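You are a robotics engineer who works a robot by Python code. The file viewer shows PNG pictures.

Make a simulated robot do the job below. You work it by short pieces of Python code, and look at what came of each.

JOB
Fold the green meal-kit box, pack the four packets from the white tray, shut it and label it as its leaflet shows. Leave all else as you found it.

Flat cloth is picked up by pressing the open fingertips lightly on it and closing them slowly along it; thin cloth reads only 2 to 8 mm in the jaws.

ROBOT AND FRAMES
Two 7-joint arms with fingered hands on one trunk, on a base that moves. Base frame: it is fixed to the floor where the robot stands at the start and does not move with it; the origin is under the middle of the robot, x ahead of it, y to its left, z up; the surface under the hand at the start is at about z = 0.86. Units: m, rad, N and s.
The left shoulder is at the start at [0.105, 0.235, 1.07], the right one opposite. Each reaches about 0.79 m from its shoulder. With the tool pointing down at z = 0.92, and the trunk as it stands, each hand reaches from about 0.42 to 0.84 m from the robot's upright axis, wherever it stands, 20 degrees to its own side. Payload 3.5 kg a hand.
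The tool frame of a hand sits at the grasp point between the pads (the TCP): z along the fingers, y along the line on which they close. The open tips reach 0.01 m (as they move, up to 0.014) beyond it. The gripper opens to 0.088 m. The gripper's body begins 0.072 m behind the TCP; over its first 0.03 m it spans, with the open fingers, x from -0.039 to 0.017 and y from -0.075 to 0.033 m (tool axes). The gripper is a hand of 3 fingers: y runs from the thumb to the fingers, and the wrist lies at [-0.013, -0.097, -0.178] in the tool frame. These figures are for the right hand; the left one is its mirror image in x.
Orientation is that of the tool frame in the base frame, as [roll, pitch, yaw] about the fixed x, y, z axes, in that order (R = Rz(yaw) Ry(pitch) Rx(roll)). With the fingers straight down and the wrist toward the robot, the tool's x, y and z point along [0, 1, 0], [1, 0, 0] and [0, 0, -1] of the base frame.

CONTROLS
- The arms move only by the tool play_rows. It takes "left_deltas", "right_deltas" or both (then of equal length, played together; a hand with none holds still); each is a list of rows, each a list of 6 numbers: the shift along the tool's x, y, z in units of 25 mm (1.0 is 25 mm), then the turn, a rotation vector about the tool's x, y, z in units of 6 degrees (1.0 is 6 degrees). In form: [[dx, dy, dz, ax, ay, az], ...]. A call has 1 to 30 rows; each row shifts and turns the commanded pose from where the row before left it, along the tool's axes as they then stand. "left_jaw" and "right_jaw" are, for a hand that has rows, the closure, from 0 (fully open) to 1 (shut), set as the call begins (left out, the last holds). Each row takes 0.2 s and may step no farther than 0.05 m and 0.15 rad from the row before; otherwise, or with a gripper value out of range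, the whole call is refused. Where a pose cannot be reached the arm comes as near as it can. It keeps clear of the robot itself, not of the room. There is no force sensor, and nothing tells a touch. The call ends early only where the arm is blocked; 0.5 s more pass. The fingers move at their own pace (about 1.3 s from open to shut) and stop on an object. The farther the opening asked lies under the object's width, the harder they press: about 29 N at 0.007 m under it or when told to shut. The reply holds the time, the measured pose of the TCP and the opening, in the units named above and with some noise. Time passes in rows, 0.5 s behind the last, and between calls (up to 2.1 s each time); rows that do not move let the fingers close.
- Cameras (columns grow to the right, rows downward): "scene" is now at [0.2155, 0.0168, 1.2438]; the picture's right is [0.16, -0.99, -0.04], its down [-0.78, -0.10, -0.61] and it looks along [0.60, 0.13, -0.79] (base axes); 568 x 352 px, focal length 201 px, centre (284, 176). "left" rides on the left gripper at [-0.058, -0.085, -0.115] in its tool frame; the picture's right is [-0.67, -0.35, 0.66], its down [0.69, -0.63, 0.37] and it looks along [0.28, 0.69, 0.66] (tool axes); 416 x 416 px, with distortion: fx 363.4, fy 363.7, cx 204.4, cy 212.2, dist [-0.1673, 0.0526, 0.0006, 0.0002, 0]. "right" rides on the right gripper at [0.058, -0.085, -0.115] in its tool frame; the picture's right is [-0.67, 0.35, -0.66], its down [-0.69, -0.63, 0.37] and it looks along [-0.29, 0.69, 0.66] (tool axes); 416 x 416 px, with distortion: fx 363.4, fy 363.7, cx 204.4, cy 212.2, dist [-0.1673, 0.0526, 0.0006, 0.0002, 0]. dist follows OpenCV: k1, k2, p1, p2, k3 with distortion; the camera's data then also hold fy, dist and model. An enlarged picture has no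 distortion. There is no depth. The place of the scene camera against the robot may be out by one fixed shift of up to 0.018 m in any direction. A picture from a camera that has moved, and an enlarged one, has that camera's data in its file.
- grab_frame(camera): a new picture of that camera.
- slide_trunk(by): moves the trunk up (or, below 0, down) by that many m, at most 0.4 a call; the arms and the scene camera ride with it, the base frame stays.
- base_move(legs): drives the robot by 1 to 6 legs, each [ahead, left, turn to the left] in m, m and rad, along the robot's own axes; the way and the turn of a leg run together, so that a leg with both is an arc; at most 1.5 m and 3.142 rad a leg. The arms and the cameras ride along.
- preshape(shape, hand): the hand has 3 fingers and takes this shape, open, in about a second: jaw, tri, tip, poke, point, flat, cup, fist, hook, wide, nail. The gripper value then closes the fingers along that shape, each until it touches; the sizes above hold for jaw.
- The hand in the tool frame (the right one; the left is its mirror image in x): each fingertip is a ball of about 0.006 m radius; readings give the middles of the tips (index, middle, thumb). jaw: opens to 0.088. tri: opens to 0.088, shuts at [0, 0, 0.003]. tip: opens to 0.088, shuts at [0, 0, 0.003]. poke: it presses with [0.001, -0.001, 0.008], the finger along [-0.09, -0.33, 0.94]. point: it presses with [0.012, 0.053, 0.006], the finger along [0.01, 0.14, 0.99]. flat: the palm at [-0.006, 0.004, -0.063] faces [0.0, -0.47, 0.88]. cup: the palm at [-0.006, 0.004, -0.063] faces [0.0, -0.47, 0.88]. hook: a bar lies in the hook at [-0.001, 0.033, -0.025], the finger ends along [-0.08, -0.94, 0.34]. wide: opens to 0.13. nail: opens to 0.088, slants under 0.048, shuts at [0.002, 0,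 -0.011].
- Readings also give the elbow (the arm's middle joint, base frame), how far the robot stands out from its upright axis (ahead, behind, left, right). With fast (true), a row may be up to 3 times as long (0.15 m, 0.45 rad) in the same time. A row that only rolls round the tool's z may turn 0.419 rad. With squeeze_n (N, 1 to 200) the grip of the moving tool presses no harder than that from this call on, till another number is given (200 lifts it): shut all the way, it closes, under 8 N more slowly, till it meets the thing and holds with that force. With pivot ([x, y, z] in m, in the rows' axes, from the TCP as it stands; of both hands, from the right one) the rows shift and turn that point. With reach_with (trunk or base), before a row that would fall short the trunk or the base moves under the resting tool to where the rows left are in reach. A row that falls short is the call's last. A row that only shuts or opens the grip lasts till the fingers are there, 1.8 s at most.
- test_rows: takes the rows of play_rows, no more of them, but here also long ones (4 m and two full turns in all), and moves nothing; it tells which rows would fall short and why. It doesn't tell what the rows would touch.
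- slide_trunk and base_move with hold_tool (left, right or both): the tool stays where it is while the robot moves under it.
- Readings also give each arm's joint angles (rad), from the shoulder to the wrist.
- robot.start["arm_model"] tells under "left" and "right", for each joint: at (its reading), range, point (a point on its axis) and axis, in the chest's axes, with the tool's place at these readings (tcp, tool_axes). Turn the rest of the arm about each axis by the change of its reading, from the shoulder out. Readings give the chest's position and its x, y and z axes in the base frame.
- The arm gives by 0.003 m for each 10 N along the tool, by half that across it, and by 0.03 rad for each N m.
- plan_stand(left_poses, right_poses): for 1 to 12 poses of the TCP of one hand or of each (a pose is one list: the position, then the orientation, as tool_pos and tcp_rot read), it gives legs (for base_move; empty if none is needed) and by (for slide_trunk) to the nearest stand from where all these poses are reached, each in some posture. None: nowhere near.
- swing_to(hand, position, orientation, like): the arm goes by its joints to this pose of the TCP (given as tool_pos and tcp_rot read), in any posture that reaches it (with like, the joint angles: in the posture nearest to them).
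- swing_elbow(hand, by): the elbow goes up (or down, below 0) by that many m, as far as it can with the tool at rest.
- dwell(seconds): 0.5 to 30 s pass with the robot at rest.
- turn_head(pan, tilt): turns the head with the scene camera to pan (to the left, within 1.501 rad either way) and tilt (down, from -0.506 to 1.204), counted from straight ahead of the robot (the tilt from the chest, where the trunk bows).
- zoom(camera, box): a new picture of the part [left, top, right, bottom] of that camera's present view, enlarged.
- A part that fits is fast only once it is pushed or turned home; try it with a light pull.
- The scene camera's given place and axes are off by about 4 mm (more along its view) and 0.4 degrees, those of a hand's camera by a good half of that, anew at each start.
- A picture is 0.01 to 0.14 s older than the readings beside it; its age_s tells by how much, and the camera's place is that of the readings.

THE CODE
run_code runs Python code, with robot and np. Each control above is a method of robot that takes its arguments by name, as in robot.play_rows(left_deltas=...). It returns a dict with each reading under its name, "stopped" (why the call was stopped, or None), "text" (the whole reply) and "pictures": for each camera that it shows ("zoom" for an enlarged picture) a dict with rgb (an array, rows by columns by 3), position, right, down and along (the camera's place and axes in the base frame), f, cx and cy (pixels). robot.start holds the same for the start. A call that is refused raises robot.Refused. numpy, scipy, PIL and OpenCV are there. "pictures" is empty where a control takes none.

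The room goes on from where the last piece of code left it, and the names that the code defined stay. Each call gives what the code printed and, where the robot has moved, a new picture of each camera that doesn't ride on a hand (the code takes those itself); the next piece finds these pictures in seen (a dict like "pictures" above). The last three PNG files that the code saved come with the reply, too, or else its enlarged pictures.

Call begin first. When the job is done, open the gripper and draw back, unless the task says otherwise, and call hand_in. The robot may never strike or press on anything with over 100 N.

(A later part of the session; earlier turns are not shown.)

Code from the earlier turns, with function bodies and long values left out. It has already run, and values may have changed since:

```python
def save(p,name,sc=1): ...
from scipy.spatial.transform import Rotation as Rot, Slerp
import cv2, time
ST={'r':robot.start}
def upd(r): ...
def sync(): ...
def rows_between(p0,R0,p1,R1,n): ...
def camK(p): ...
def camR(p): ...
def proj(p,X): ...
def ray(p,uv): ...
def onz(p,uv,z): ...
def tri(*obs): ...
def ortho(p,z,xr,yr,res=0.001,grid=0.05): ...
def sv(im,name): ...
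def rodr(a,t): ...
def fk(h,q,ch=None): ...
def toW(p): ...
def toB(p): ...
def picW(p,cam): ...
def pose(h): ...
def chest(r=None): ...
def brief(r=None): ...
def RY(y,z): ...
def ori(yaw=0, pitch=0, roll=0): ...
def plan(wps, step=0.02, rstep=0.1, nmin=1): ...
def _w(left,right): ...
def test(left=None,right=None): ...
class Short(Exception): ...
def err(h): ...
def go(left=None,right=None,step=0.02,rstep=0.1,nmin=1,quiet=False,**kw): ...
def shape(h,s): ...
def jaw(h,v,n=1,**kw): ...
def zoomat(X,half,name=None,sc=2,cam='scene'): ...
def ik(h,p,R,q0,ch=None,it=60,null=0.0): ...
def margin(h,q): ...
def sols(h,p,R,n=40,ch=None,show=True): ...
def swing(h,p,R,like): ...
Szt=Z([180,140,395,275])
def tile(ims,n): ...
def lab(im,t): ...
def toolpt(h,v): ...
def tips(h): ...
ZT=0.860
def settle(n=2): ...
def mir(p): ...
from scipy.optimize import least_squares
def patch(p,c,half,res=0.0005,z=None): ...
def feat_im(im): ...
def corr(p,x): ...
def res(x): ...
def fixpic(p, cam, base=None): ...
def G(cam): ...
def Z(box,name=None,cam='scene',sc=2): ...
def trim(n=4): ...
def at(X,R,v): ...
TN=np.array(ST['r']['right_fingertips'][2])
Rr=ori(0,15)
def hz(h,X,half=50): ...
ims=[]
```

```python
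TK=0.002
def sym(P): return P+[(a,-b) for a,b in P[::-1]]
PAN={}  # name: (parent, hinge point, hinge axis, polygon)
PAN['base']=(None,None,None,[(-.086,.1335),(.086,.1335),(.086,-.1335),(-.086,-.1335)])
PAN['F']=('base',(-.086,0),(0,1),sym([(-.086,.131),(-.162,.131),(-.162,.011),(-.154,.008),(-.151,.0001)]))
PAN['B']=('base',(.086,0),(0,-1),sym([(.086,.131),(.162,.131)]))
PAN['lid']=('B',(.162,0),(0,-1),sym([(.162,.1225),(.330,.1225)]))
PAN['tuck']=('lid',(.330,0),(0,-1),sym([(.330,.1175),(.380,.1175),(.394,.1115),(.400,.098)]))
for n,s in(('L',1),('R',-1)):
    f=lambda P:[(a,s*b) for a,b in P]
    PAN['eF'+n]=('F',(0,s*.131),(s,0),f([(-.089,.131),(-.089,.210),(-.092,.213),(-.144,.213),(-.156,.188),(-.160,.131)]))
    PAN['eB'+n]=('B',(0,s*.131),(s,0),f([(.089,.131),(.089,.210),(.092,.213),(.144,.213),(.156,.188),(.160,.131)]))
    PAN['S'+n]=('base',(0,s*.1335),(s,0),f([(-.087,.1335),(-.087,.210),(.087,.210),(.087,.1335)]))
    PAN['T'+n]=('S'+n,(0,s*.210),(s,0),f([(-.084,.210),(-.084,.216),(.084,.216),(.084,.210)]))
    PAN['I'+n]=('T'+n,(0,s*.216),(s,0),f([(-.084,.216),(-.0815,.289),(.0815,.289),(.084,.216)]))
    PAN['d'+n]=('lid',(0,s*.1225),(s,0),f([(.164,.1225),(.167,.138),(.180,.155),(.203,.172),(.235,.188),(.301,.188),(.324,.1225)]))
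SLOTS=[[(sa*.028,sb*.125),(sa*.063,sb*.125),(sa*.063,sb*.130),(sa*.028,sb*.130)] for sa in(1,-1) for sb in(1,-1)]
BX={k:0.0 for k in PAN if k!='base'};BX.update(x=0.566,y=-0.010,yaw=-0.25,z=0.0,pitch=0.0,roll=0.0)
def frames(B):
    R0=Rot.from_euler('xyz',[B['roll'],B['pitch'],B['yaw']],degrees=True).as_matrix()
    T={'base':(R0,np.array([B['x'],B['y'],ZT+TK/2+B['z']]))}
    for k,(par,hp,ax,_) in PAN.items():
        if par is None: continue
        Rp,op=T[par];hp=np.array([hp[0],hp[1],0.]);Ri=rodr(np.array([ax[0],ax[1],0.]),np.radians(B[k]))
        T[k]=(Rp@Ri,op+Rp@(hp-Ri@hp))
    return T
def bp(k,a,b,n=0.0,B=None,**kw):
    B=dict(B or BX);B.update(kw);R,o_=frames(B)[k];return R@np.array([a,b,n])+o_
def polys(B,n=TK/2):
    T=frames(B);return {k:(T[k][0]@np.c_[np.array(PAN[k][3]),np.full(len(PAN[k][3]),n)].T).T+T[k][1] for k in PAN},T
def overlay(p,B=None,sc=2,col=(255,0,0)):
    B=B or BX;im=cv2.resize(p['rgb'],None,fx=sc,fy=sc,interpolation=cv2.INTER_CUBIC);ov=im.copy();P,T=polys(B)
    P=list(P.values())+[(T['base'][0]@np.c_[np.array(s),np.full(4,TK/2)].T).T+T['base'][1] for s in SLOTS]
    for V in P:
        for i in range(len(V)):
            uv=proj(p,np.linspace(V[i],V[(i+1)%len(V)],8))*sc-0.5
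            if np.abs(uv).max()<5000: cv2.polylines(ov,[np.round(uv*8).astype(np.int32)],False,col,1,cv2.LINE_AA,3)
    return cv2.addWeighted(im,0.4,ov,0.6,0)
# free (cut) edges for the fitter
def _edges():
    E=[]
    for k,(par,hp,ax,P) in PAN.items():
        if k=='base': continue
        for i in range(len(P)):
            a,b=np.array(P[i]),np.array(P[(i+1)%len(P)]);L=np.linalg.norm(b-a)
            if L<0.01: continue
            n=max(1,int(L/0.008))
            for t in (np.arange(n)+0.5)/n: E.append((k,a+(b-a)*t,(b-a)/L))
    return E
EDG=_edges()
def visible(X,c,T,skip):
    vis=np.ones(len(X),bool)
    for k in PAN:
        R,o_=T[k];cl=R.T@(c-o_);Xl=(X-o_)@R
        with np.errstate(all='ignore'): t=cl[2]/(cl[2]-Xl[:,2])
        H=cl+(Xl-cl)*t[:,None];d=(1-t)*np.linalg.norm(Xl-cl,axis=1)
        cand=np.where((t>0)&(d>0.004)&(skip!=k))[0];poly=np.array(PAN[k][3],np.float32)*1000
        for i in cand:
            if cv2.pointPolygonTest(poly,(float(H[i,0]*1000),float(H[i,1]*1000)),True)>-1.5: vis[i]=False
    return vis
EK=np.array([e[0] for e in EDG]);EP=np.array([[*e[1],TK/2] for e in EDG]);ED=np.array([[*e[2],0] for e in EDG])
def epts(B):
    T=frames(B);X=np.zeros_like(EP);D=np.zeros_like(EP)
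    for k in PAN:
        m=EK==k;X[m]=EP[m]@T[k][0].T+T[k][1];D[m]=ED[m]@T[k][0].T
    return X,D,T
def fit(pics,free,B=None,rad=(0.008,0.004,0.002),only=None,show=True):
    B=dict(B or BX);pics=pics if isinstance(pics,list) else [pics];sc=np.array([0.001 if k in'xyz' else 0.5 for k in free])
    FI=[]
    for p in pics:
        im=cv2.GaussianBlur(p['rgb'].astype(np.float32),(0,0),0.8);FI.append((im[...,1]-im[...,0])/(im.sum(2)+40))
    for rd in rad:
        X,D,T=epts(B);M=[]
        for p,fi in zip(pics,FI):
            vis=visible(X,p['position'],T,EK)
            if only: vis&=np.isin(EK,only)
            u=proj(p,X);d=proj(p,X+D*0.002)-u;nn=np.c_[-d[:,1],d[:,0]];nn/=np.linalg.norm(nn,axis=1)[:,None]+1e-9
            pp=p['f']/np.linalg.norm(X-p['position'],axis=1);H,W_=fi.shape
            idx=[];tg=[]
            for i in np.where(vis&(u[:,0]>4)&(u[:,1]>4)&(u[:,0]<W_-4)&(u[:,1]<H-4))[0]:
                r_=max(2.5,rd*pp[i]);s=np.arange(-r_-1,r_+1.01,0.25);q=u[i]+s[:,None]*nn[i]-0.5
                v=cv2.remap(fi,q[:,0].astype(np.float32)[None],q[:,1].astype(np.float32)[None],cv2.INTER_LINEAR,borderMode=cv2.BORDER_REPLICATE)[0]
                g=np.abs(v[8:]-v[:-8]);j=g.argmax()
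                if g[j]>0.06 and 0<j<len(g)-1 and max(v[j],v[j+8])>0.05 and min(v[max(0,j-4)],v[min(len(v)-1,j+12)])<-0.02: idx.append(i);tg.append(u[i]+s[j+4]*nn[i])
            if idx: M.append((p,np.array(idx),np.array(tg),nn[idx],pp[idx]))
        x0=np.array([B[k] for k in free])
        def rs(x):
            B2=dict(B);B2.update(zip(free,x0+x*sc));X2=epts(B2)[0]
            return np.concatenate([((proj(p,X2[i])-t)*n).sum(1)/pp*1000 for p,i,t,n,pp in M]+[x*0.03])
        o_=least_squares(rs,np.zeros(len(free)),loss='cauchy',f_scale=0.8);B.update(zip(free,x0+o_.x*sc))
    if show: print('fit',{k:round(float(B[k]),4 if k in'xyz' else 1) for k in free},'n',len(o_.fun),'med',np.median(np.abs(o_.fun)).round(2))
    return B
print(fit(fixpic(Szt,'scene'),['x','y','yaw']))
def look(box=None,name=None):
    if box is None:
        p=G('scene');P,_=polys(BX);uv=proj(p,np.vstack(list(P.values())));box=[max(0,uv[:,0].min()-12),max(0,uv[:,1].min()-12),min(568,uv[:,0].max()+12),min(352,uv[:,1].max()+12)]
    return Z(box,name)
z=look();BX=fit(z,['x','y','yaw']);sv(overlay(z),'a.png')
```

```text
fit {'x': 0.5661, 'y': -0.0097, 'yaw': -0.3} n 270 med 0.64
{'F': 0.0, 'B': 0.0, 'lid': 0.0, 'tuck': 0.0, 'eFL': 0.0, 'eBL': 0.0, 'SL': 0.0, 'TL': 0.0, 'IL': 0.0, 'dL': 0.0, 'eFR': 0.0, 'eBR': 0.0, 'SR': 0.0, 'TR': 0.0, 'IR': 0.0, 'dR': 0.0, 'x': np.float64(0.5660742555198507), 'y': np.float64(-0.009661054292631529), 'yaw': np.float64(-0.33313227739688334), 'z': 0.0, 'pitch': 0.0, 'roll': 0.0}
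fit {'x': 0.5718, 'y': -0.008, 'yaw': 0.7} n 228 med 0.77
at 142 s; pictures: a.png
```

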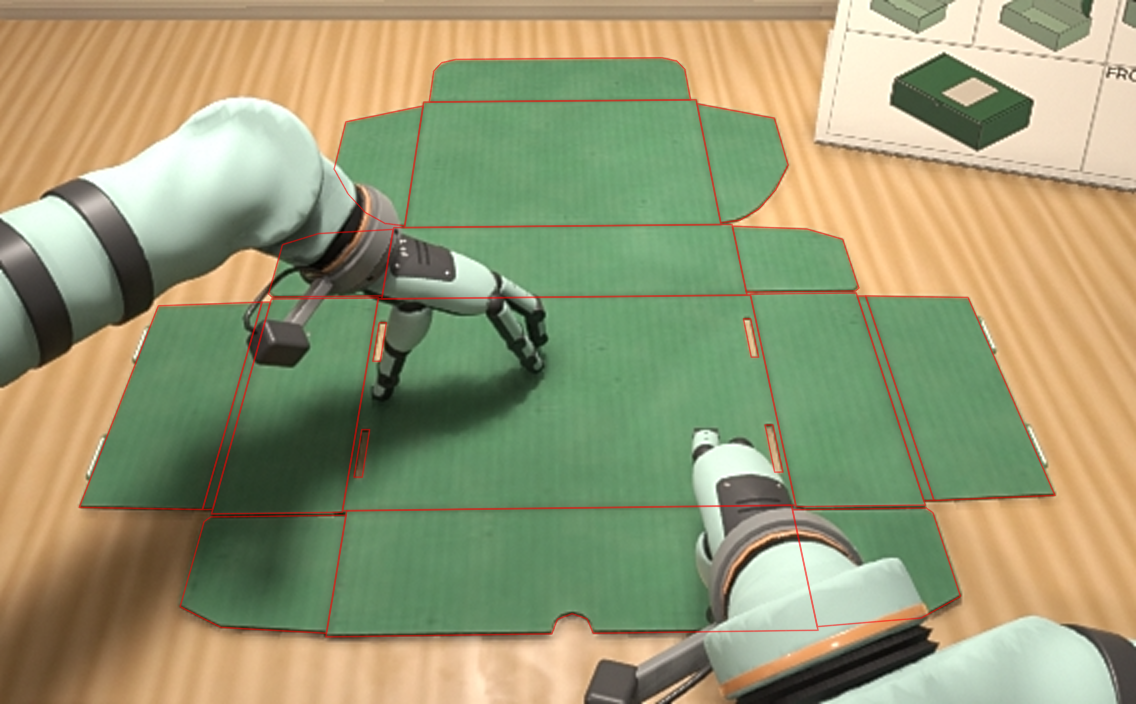

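```python
go(right=at([0.39,-0.09,0.885],Rr,TN),left=([0.58,0.06,0.91],None))
shape('left','poke');settle(3)
PK=np.array(ST['r']['left_fingertips'][0]);print(PK)
Rl=ori(-85,0)
t=at([0.505,0.01,0.90],Rl,PK);print(test(left=t));go(left=t)
for z in(0.872,0.868,0.865):
    go(left=at([0.505,0.01,z],Rl,PK));print(tips('left')[0],ST['r']['left_fingertips'][0])
jaw('right',0.36);TN=np.array(ST['r']['right_fingertips'][2])
for z in(0.872,0.866):
    go(right=at([0.395,-0.09,z],Rr,TN));print(tips('right'))
p=G('left');sv(overlay(p),'a.png')
zoomat([0.405,-0.09,0.865],35,'b.png',cam='left')
```

```text
left [0.5792 0.0608 0.912 ] err mm [-0.8  0.8  2. ] deg [-0.2  0.1  0.1] w 0.0871 q [ 1.21  0.6  -1.01  1.14  1.97 -1.2  -0.39]
right [ 0.4294 -0.087   0.8913] err mm [ 1.2  2.2 -0.7] deg [0.1 0.2 0.1] w 0.0617 q [ 0.7   0.64 -1.06  2.21  0.61 -1.98  1.98]
left poke [[-0.0011, 0.0044, 0.0044], [0.0069, -0.003, -0.0367], [-0.0085, 0.0025, -0.0334]] 0.0001
[-0.0019  0.0001  0.0032]
every row is in reach
left fingertips at the last pose, as now bent (base frame): [[0.616, 0.052, 0.902], [0.625, 0.053, 0.945], [0.614, 0.055, 0.939]]
left [0.5069 0.0112 0.9051] err mm [0.  0.9 1.9] deg [ 0.1 -0.2  0.3] w 0.0001 q [ 1.18  0.62 -1.09  1.43  1.89 -1.15 -0.29]
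left [0.5057 0.0091 0.8757] err mm [-1.2 -1.1  0.5] deg [-0.  -0.1  0.3] w 0.0001 q [ 1.14  0.58 -1.1   1.38  1.86 -1.12 -0.35]
[0.5038 0.0089 0.8725] [-0.0019, 0.0001, 0.0032]
left [0.5062 0.0087 0.8721] err mm [-0.6 -1.6  0.9] deg [-0.  -0.1  0.3] w 0.0001 q [ 1.13  0.58 -1.1   1.37  1.85 -1.11 -0.36]
[0.5044 0.0084 0.8689] [-0.0019, 0.0001, 0.0032]
left [0.5059 0.0078 0.8726] err mm [-1.  -2.5  4.4] deg [ 0.1 -0.2  0.4] w 0.0001 q [ 1.13  0.58 -1.1   1.37  1.85 -1.11 -0.36]
[0.5041 0.0077 0.8702] [-0.0018, -0.0001, 0.0024]
right jaw 0.36 [[0.0, 0.0289, -0.004], [-0.0067, -0.003, -0.0433], [0.0, -0.0308, -0.0042]] 0.0587
right [ 0.4275 -0.0884  0.8754] err mm [ 1.7  1.6 -0.5] deg [0.1 0.1 0.1] w 0.057 q [ 0.7   0.65 -1.1   2.18  0.56 -1.92  1.99]
[[ 0.4583 -0.088   0.8892]
 [ 0.4152 -0.0954  0.9123]
 [ 0.392  -0.0885  0.8719]]
right [ 0.4264 -0.0882  0.8707] err mm [0.6 1.8 0.8] deg [0.1 0.1 0.1] w 0.0565 q [ 0.69  0.65 -1.12  2.17  0.54 -1.9   1.99]
[[ 0.4572 -0.0878  0.8845]
 [ 0.4141 -0.0952  0.9076]
 [ 0.3908 -0.0885  0.8689]]
at 151 s; pictures: scene, a.png, b.png
```

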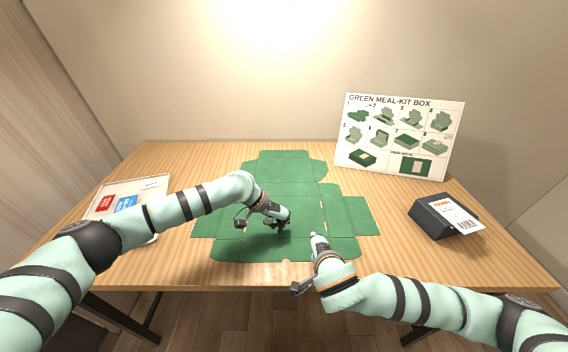

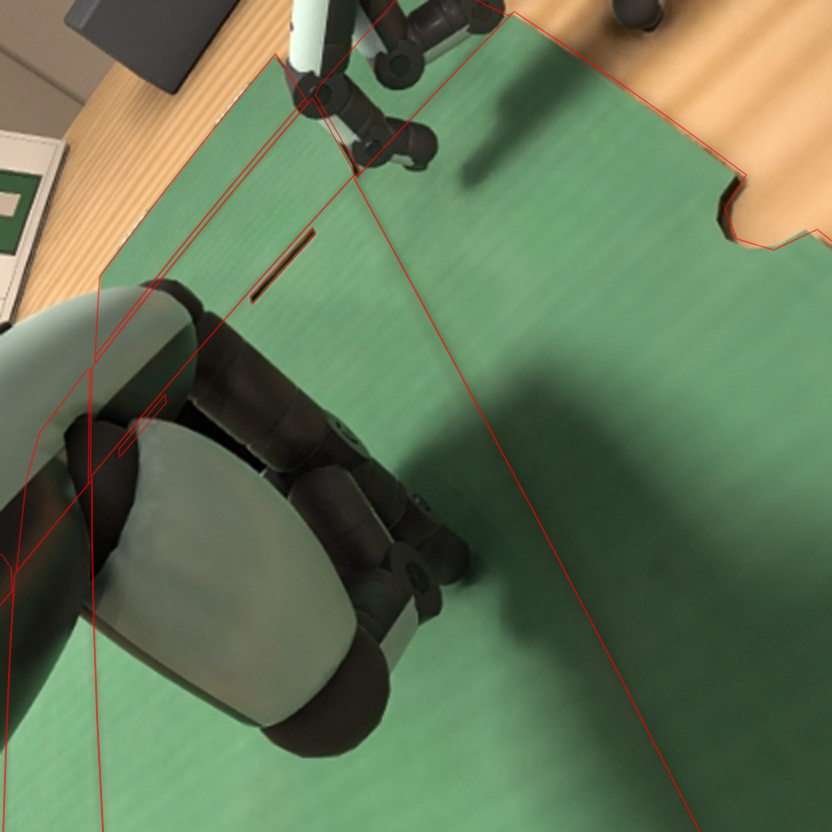

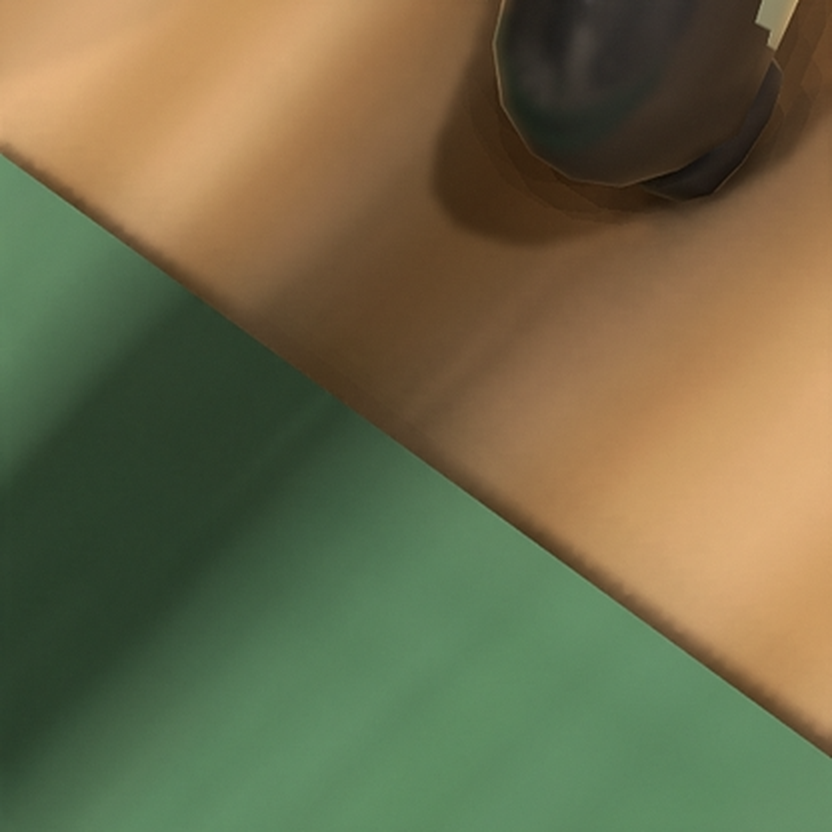

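```python
print(bp('F',-.162,-.08),ST['r']['right_fingertips'])
TN=np.array([0,-0.0345,-0.005])
ims=[]
for x in(0.400,0.405,0.407,0.409,0.411,0.413):
    go(right=at([x,-0.088,0.865],Rr,TN),step=0.002,quiet=True);print(x,tips('right')[2],err('right')[0].round(1),ST['r']['right_fingertips'][2],tips('left')[0])
    ims.append(lab(Z([250,0,320,70],cam='left')['rgb'],str(x)))
sv(tile(ims,3),'a.png')
```

```text
[ 0.4108 -0.0901  0.861 ] [[0.0004, 0.0333, -0.0054], [-0.0069, -0.0025, -0.0388], [-0.0002, -0.0349, -0.0074]]
0.4 [ 0.3985 -0.0877  0.8695] [-0.5  0.5  2.2] [-0.0002, -0.0349, -0.0074] [0.5043 0.0083 0.8703]
0.405 [ 0.4046 -0.0885  0.8687] [ 0.6 -0.2  1.4] [-0.0002, -0.0349, -0.0074] [0.504  0.0094 0.8695]
0.407 [ 0.4056 -0.0875  0.8673] [-0.5  0.7  1.5] [-0.0002, -0.0352, -0.0059] [0.5039 0.0091 0.87  ]
0.409 [ 0.4067 -0.087   0.8666] [-1.4  1.2  0.8] [-0.0002, -0.0352, -0.0059] [0.5041 0.0086 0.87  ]
0.411 [ 0.4095 -0.0864  0.8681] [-0.4  1.2  1.4] [0.0004, -0.0352, -0.0067] [0.5055 0.0076 0.8697]
0.413 [ 0.4129 -0.087   0.8683] [1.1 0.6 1.7] [0.0004, -0.0352, -0.0067] [0.5037 0.0136 0.8693]
at 156 s; pictures: scene, a.png
```

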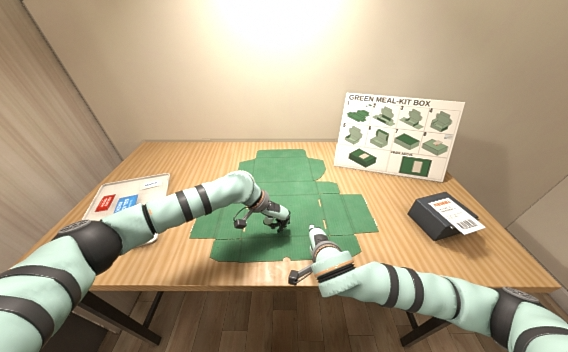

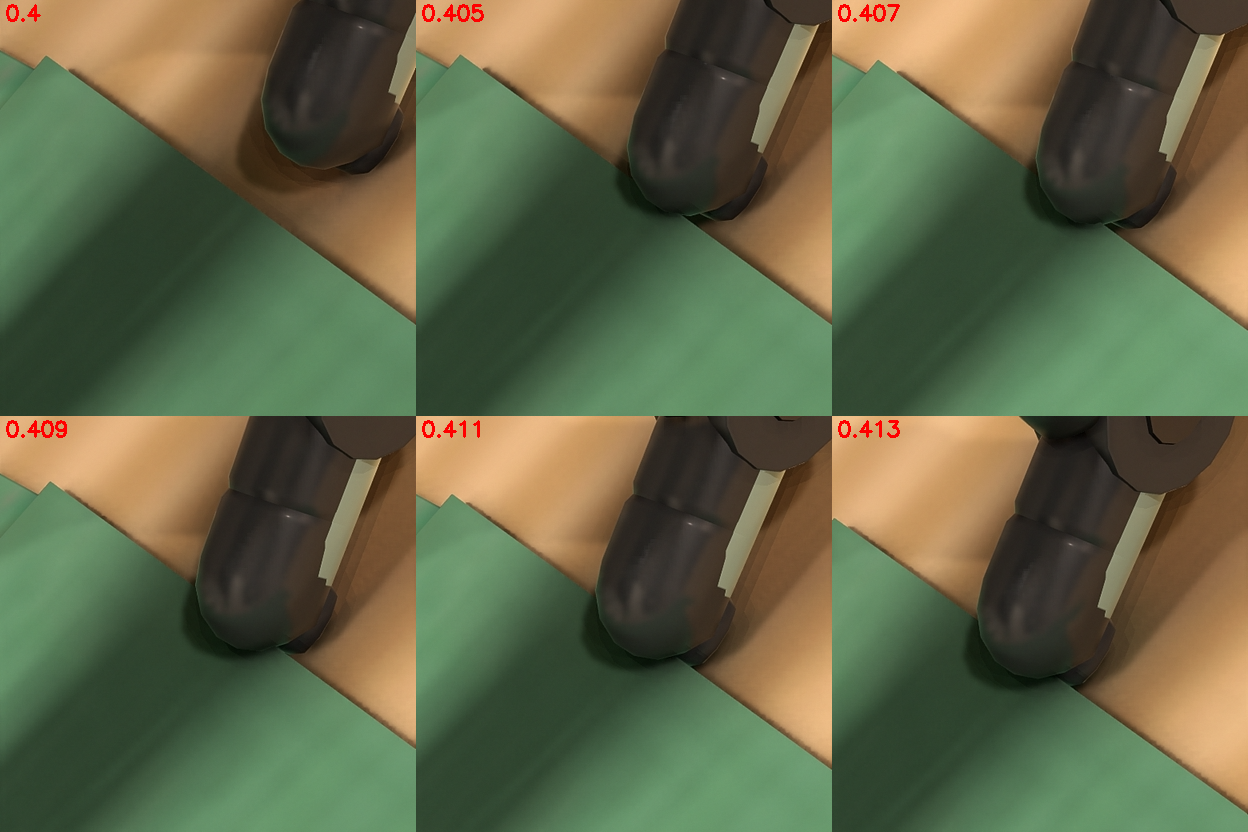

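```python
go(right=at([0.39,-0.07,0.885],Rr,TN),left=at([0.505,0.01,0.92],Rl,PK))
shape('left','jaw')
t=([0.615,-0.02,0.90],ori(-70));print(test(left=t));go(left=t)
z=look();BX=fit(z,['x','y','yaw'],rad=(0.015,0.008,0.004,0.002))
go(left=([0.615,-0.02,0.874],None));go(left=([0.615,-0.02,0.864],None),step=0.003);print(tips('left'),ST['r']['left_fingertips'])
z=look();BX=fit(z,['x','y','yaw','F']);sv(overlay(z),'a.png')
print(bp('F',-.162,-.035))
```

```text
left [0.5056 0.0114 0.9264] err mm [-1.3  1.2  3.2] deg [ 0.2 -0.2  0.4] w 0.0001 q [ 1.21  0.64 -1.08  1.46  1.92 -1.18 -0.25]
right [ 0.4239 -0.0702  0.8907] err mm [-0.7 -0.2  1.6] deg [ 0.2  0.2 -0. ] w 0.0569 q [ 0.71  0.58 -1.07  2.18  0.61 -2.03  2.  ]
left jaw [[-0.0036, 0.0455, 0.0025], [0.01, 0.0459, 0.004], [-0.0002, -0.0476, 0.0014]] 0.0796
every row is in reach
left fingertips at the last pose, as now bent (base frame): [[0.71, -0.057, 0.899], [0.725, -0.057, 0.899], [0.71, 0.038, 0.9]]
left [ 0.6133 -0.0201  0.9009] err mm [-1.7 -0.1  0.9] deg [-0.1  0.  -0.1] w 0.083 q [ 1.33  0.3  -1.03  0.75  1.9  -1.13 -0.41]
fit {'x': 0.5759, 'y': -0.0052, 'yaw': 2.2} n 206 med 0.64
left [ 0.6126 -0.0204  0.8762] err mm [-2.4 -0.4  2.2] deg [ 0.1 -0.2 -0. ] w 0.083 q [ 1.3   0.26 -1.01  0.68  1.88 -1.09 -0.48]
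left [ 0.614  -0.0203  0.8706] err mm [-1.  -0.3  6.6] deg [-0.7 -0.6 -0. ] w 0.0825 q [ 1.29  0.24 -1.    0.64  1.89 -1.08 -0.53]
[[ 0.6258 -0.0678  0.8689]
 [ 0.6399 -0.0645  0.8702]
 [ 0.5964  0.0269  0.8685]] [[-0.0052, 0.0486, 0.0024], [0.0092, 0.0503, 0.0012], [-0.0004, -0.0504, 0.0013]]
fit {'x': 0.5752, 'y': -0.0051, 'yaw': 2.2, 'F': 1.2} n 180 med 0.45
[ 0.4147 -0.0464  0.8626]
at 163 s; pictures: scene, a.png
```

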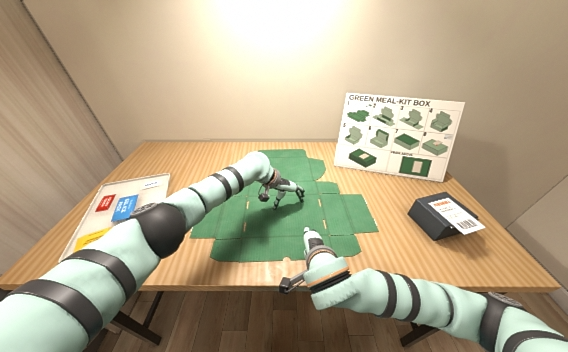

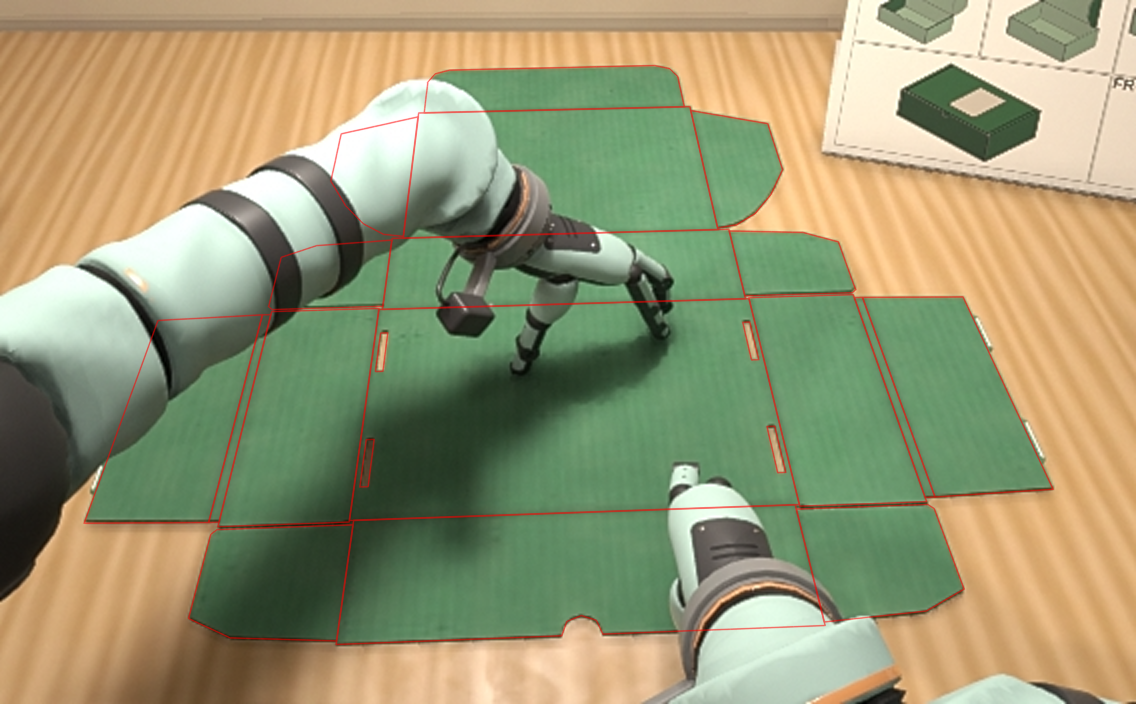

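```python
ims=[];Y=-0.046
go(right=at([0.402,Y,0.875],Rr,TN),quiet=True);go(right=at([0.402,Y,0.8655],Rr,TN),quiet=True)
for x,z in((0.411,0.8655),(0.415,0.8655),(0.416,0.870),(0.417,0.875),(0.4185,0.881)):
    go(right=at([x,Y,z],Rr,TN),step=0.002,quiet=True);print(x,z,tips('right')[2],err('right')[0].round(1),ST['r']['right_fingertips'][2],tips('left')[0])
    ims.append(lab(Z([70,290,196,416],cam='right')['rgb'],str((x,z))))
sv(tile(ims,3),'a.png')
z=look();BX=fit(z,['x','y','yaw','F']);sv(overlay(z),'b.png')
```

```text
0.411 0.8655 [ 0.4106 -0.0444  0.8683] [-0.   1.3  0.6] [0.0003, -0.0343, -0.0071] [ 0.6254 -0.0684  0.87  ]
0.415 0.8655 [ 0.4109 -0.0462  0.8682] [-1.7  0.   0.8] [-0.0002, -0.0364, -0.0072] [ 0.6251 -0.0688  0.8698]
0.416 0.87 [ 0.4134 -0.0439  0.8702] [-1.1  0.7 -0.7] [0.0014, -0.0358, -0.0061] [ 0.6257 -0.0688  0.8696]
0.417 0.875 [ 0.4191 -0.046   0.8761] [ 1.   0.1 -1. ] [-0.0001, -0.0329, -0.0067] [ 0.6264 -0.0694  0.8686]
0.4185 0.881 [ 0.4186 -0.0455  0.8822] [0.6 0.5 0.2] [0.0, -0.0347, -0.006] [ 0.6259 -0.0696  0.8687]
fit {'x': 0.5782, 'y': -0.0052, 'yaw': 2.1, 'F': 2.4} n 177 med 0.55
at 170 s; pictures: scene, a.png, b.png
```

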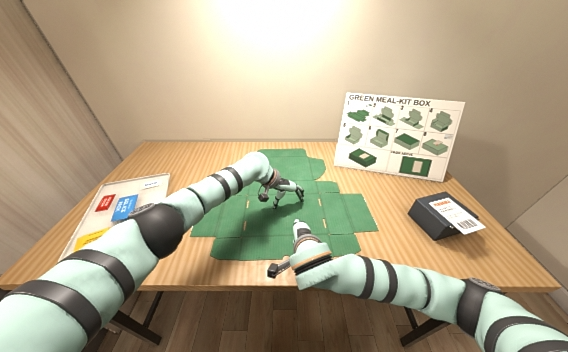

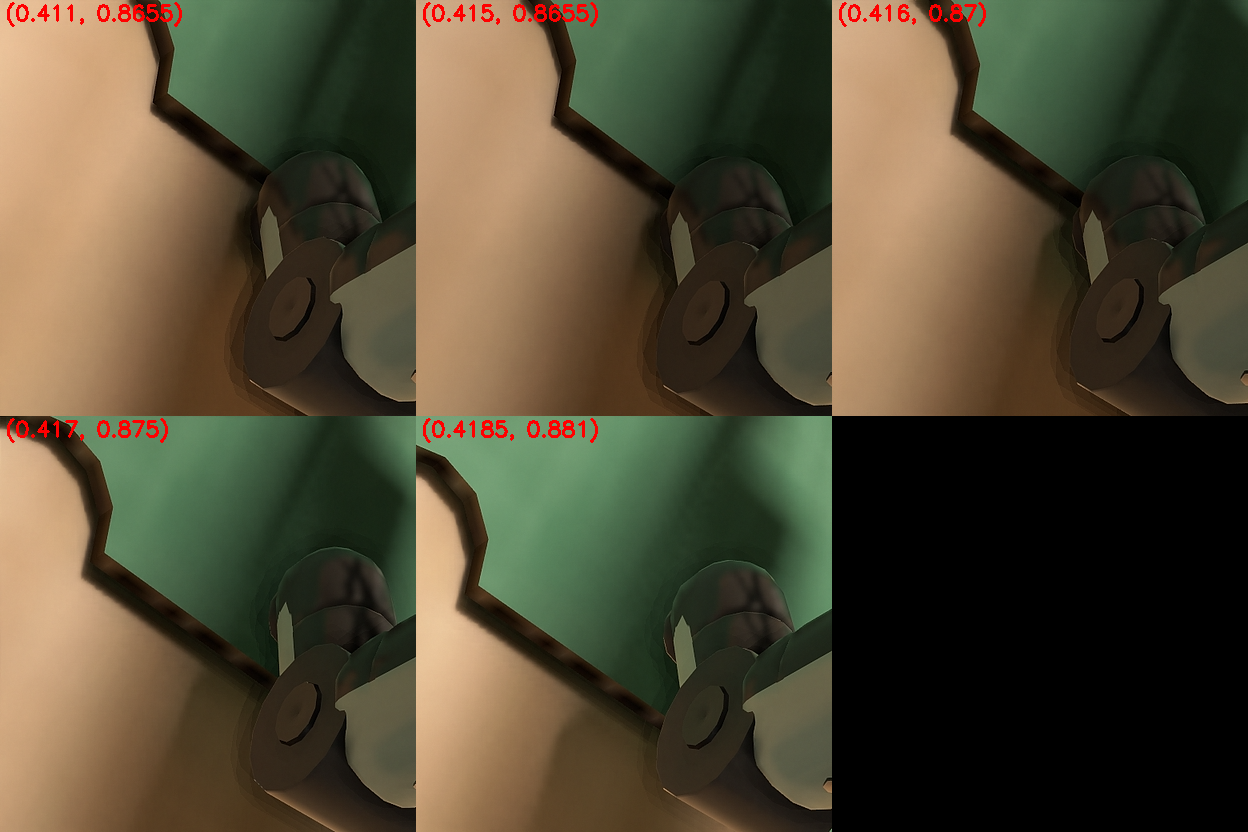

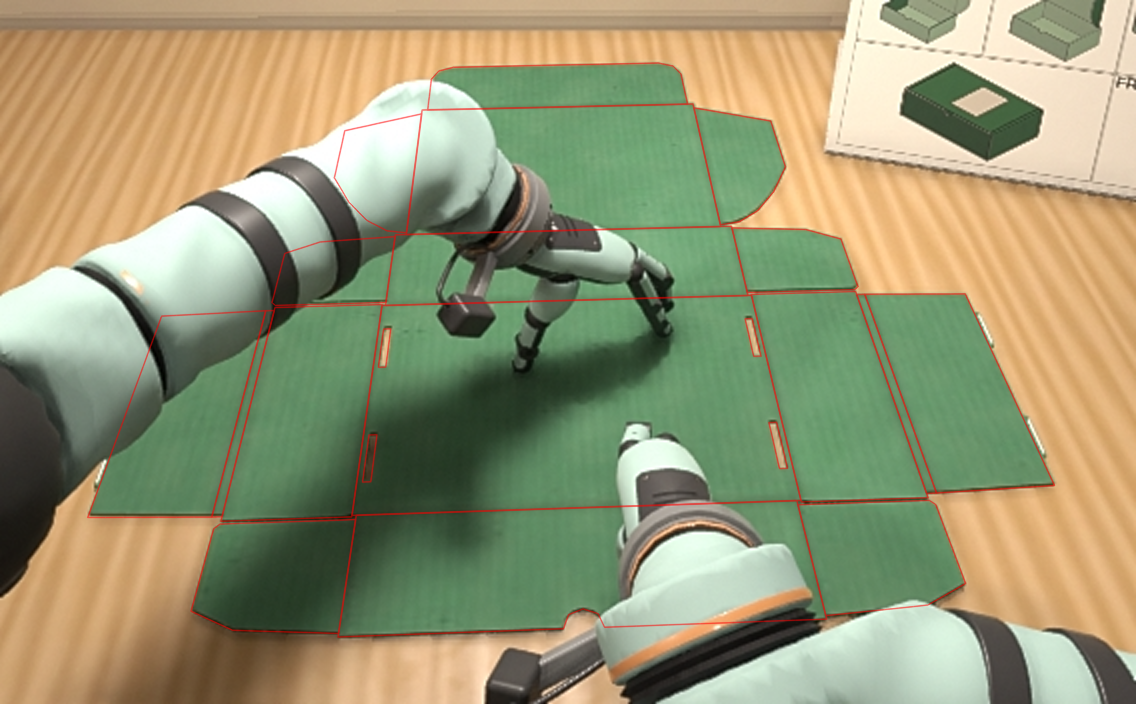

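```python
TK=0.003;EP[:,2]=TK/2
go(right=at([0.40,Y,0.89],Rr,TN),quiet=True)
shape('right','jaw');settle(4)
TJ=np.array([0,-0.050,0.0012]);print(ST['r']['right_fingertips'])
z=look();BX=fit(z,['x','y','yaw','F']);e=bp('F',-.162,-.04,F=0);print(e)
Y=e[1];xe=e[0];YW=12
def thumb(x,zz,pt): return at([x,Y,zz],ori(YW,pt),TJ)
path=[thumb(xe-0.012,0.875,12),thumb(xe-0.012,0.8655,12),thumb(xe-0.003,0.8660,12),thumb(xe-0.0025,0.868,25),thumb(xe-0.002,0.873,38),thumb(xe,0.885,40)]
print(test(right=path))
```

```text
right jaw [[0.0052, 0.047, 0.0024], [-0.0088, 0.0461, 0.0034], [0.0005, -0.05, 0.0015]] 0.0804
[[0.0051, 0.0461, 0.003], [-0.0096, 0.0498, 0.0032], [0.0, -0.0504, 0.0009]]
fit {'x': 0.577, 'y': -0.0046, 'yaw': 2.1, 'F': 3.2} n 177 med 0.53
[ 0.4165 -0.0503  0.8615]
every row is in reach
right fingertips at the last pose, as now bent (base frame): [[0.59, 0.019, 0.946], [0.592, 0.004, 0.948], [0.515, 0.021, 0.885]]
at 173 s; pictures: scene, 269_zoom.png
```

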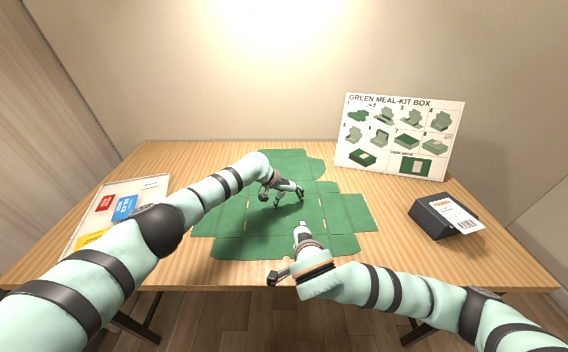

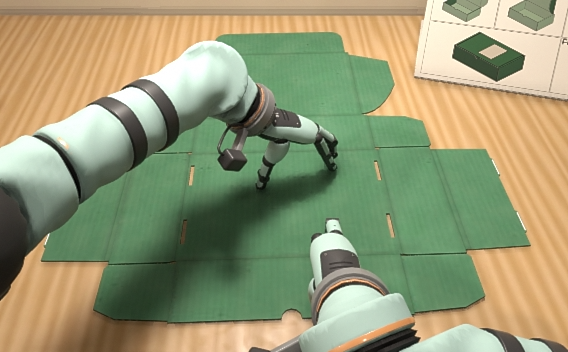

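```python
ims=[]
go(right=path[0]);go(right=path[1])
for k,w in enumerate(path[2:]):
    go(right=w,step=0.004,rstep=0.06,quiet=True);print(k,tips('right')[2],err('right')[0].round(1),ST['r']['right_fingertips'][2],tips('left')[0])
    ims.append(lab(Z([60,266,210,416],cam='right')['rgb'],str(k)))
sv(tile(ims,2),'a.png')
z=look();BX=fit(z,['x','y','yaw','F'],rad=(0.015,0.008,0.004,0.002));sv(overlay(z),'b.png')
```

```text
right [ 0.4548 -0.0391  0.8869] err mm [2.7 1.2 0.3] deg [-0.   0.2 -0.1] w 0.0826 q [ 0.86  0.61 -1.12  2.05  0.66 -1.7   1.78]
right [ 0.4532 -0.0399  0.8767] err mm [ 1.2  0.3 -0.4] deg [ 0.   0.1 -0.1] w 0.0866 q [ 0.85  0.61 -1.13  2.04  0.63 -1.67  1.78]
0 [ 0.413  -0.0503  0.8659] [1.3 0.7 0.2] [-0.0004, -0.052, 0.0014] [ 0.626  -0.0695  0.8688]
1 [ 0.4197 -0.0501  0.8704] [ 3.6 -0.7  1.1] [0.0003, -0.0474, 0.0012] [ 0.6261 -0.0693  0.8688]
2 [ 0.4169 -0.0488  0.8744] [2.5 0.7 0.6] [0.0007, -0.0494, 0.0007] [ 0.6258 -0.0693  0.8689]
3 [ 0.4165 -0.0501  0.8867] [-0.  -0.7  0.9] [0.0007, -0.0494, 0.0007] [ 0.6259 -0.0692  0.8688]
fit {'x': 0.5777, 'y': -0.0045, 'yaw': 2.1, 'F': 1.9} n 184 med 0.66
at 181 s; pictures: scene, a.png, b.png
```

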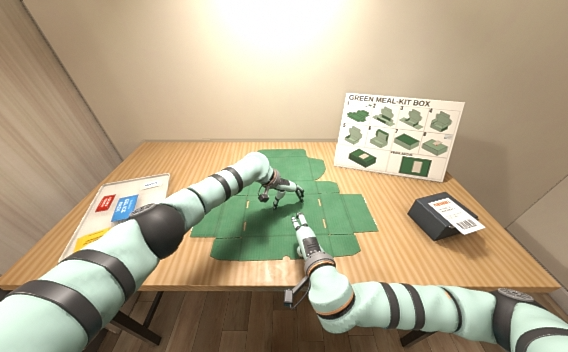

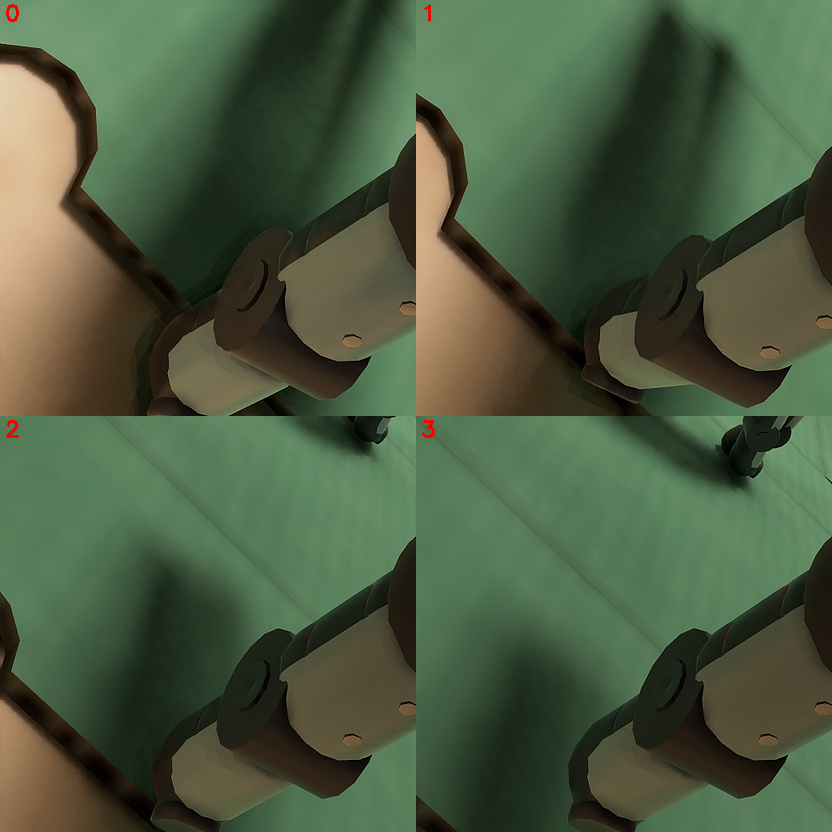

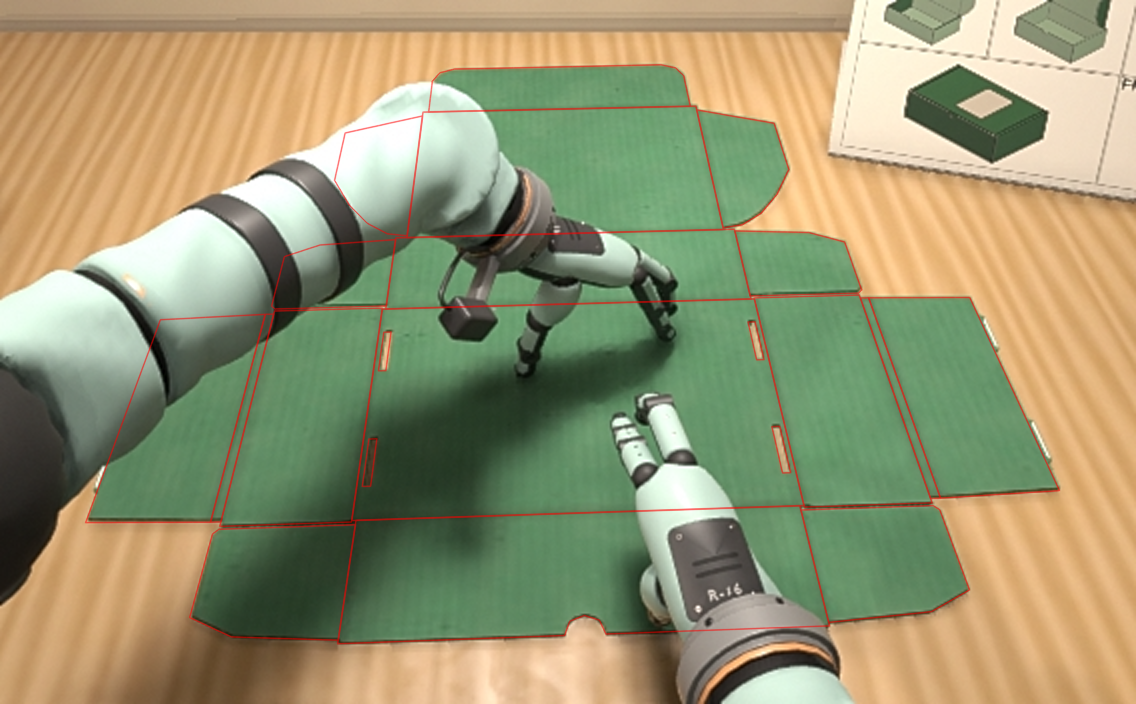

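```python
go(right=([0.45,-0.25,1.0],ori(20,10)))
S=G('scene')
for u in(100,200,284,380,480):
    col=S['rgb'][275:305,u].astype(int).sum(1);v=275+np.argmin(np.diff(col))+1;print(u,v,onz(S,(u,v),ZT))
go(left=([0.615,-0.02,0.866],None))
go(left=([0.575,-0.02,0.866],ori(-72)),step=0.005)
z=look();BX['x']-=0.04;BX['yaw']-=2;BX=fit(z,['x','y','yaw','F'],rad=(0.02,0.008,0.004,0.002));sv(overlay(z),'b.png')
```

```text
right [ 0.4496 -0.2483  0.9984] err mm [-0.4  1.7 -1.6] deg [-0.  -0.1 -0.3] w 0.0871 q [ 1.06  1.57 -1.14  2.33  1.02 -0.9   1.3 ]
100 302 [0.3144 0.4303 0.86  ]
200 286 [0.3496 0.2052 0.86  ]
284 286 [ 0.3492 -0.0045  0.86  ]
380 286 [ 0.3488 -0.2438  0.86  ]
480 292 [ 0.3346 -0.4825  0.86  ]
left [ 0.6146 -0.0221  0.8704] err mm [-0.4 -2.1  4.4] deg [-0.8 -0.6  0.1] w 0.0818 q [ 1.29  0.24 -1.    0.64  1.89 -1.08 -0.53]
left [ 0.5755 -0.023   0.8726] err mm [ 0.5 -3.   6.6] deg [-0.8 -0.5  0.2] w 0.0824 q [ 1.23  0.39 -1.1   1.    1.82 -1.02 -0.33]
fit {'x': 0.5775, 'y': -0.0047, 'yaw': 2.1, 'F': 2.1} n 213 med 0.56
at 188 s; pictures: scene, b.png
```

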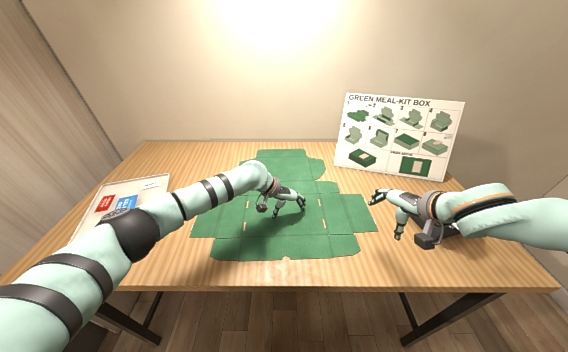

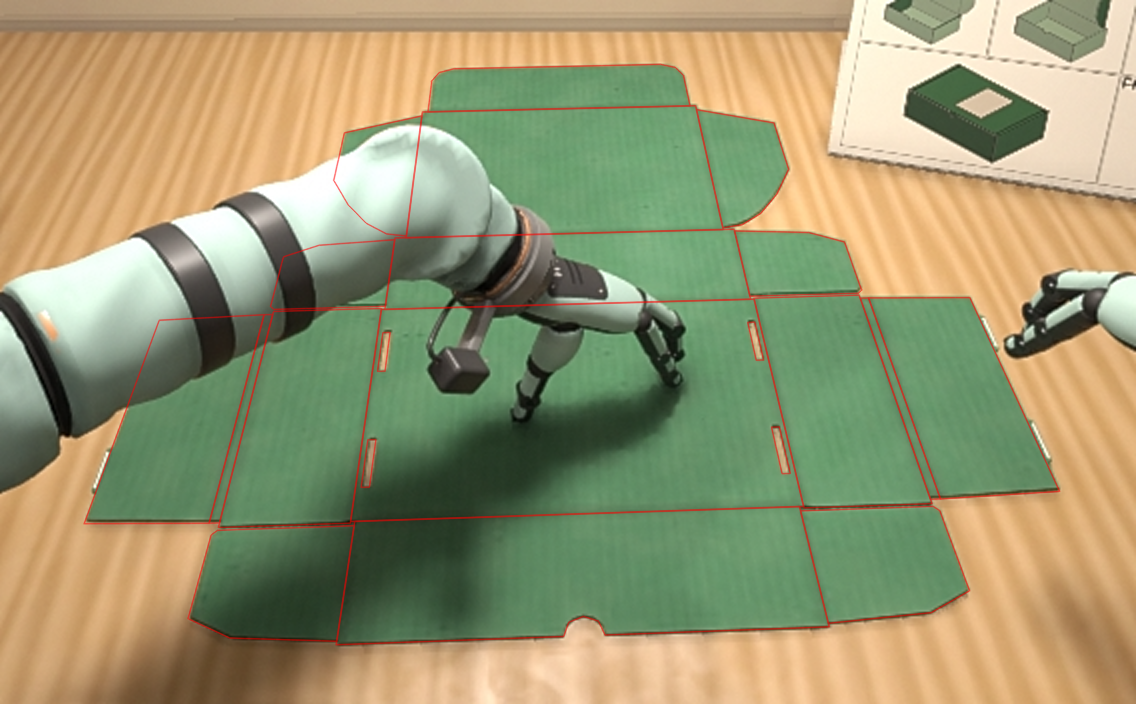

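```python
go(left=([0.575,-0.02,0.95],None))
go(left=([0.5,0.25,1.03],ori(-30)))
jaw('right',1,squeeze_n=10)
t=([0.45,-0.27,0.895],ori(10,45));print(test(right=t))
rows,ps=plan(_w(None,t));q=np.array(ST['r']['right_joint angles'])
for p,R in ps['right']: q,e,pts=ik('right',p,R,q)
print(q,e,pts)
```

```text
left [ 0.5732 -0.0201  0.953 ] err mm [-1.8 -0.1  3. ] deg [-0.2  0.  -0. ] w 0.0825 q [ 1.34  0.49 -1.08  1.15  1.88 -1.16 -0.15]
left [0.4998 0.2493 1.0275] err mm [-0.2 -0.7 -2.5] deg [-0.1 -0.1 -0. ] w 0.0825 q [ 1.18  1.44 -1.05  1.98  1.68 -1.03  0.66]
right jaw 1 [[0.005, 0.02, 0.0025], [-0.0083, 0.0034, 0.0046], [0.0006, -0.0044, 0.0035]] 0.0012
every row is in reach
right fingertips at the last pose, as now bent (base frame): [[0.499, -0.196, 0.907], [0.486, -0.208, 0.894], [0.481, -0.199, 0.89]]
[ 0.2395  1.2282 -0.8936  2.137  -0.6612 -0.927   2.2007] 1.5245647508524006e-05 [[ 0.0361 -0.1768  1.1922]
 [ 0.0409 -0.244   1.1924]
 [ 0.0512 -0.3287  1.1625]
 [ 0.0953 -0.5171  1.0741]
 [ 0.1576 -0.465   1.0229]
 [ 0.2609 -0.3162  0.9523]
 [ 0.3146 -0.3067  0.9446]]
at 201 s; pictures: scene
```

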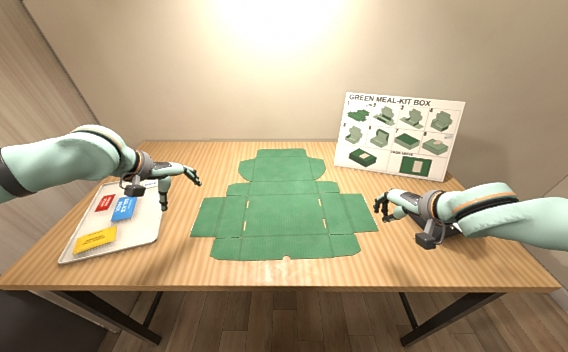

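```python
go(right=([0.45,-0.27,0.95],ori(10,45)));go(right=t)
p=G('right');print(p['position']);sv(overlay(p),'a.png')
ims=[]
for X in(bp('eFR',-.156,-.188),bp('F',-.162,-.13),bp('IR',-.0815,-.28),bp('SR',-.085,-.213)):
    print(proj(p,X));ims.append(zoomat(X,35,cam='right')['rgb'])
sv(tile(ims,2),'b.png')
```

```text
right [ 0.4493 -0.269   0.9496] err mm [-0.7  1.  -0.4] deg [-0.1  0.3  0.1] w 0.0003 q [ 0.35  1.39 -0.93  2.3  -0.47 -1.02  2.2 ]
right [ 0.4502 -0.268   0.8952] err mm [0.2 2.  0.2] deg [-0.1  0.3  0.2] w 0.0003 q [ 0.3   1.27 -0.98  2.16 -0.64 -0.98  2.25]
[ 0.3027 -0.2332  0.9184]
[[ -7.7536 225.7564]]
[[-136.2062  104.8347]]
[[168.148  323.6962]]
[[ 81.3942 244.533 ]]
at 205 s; pictures: scene, a.png, b.png
```

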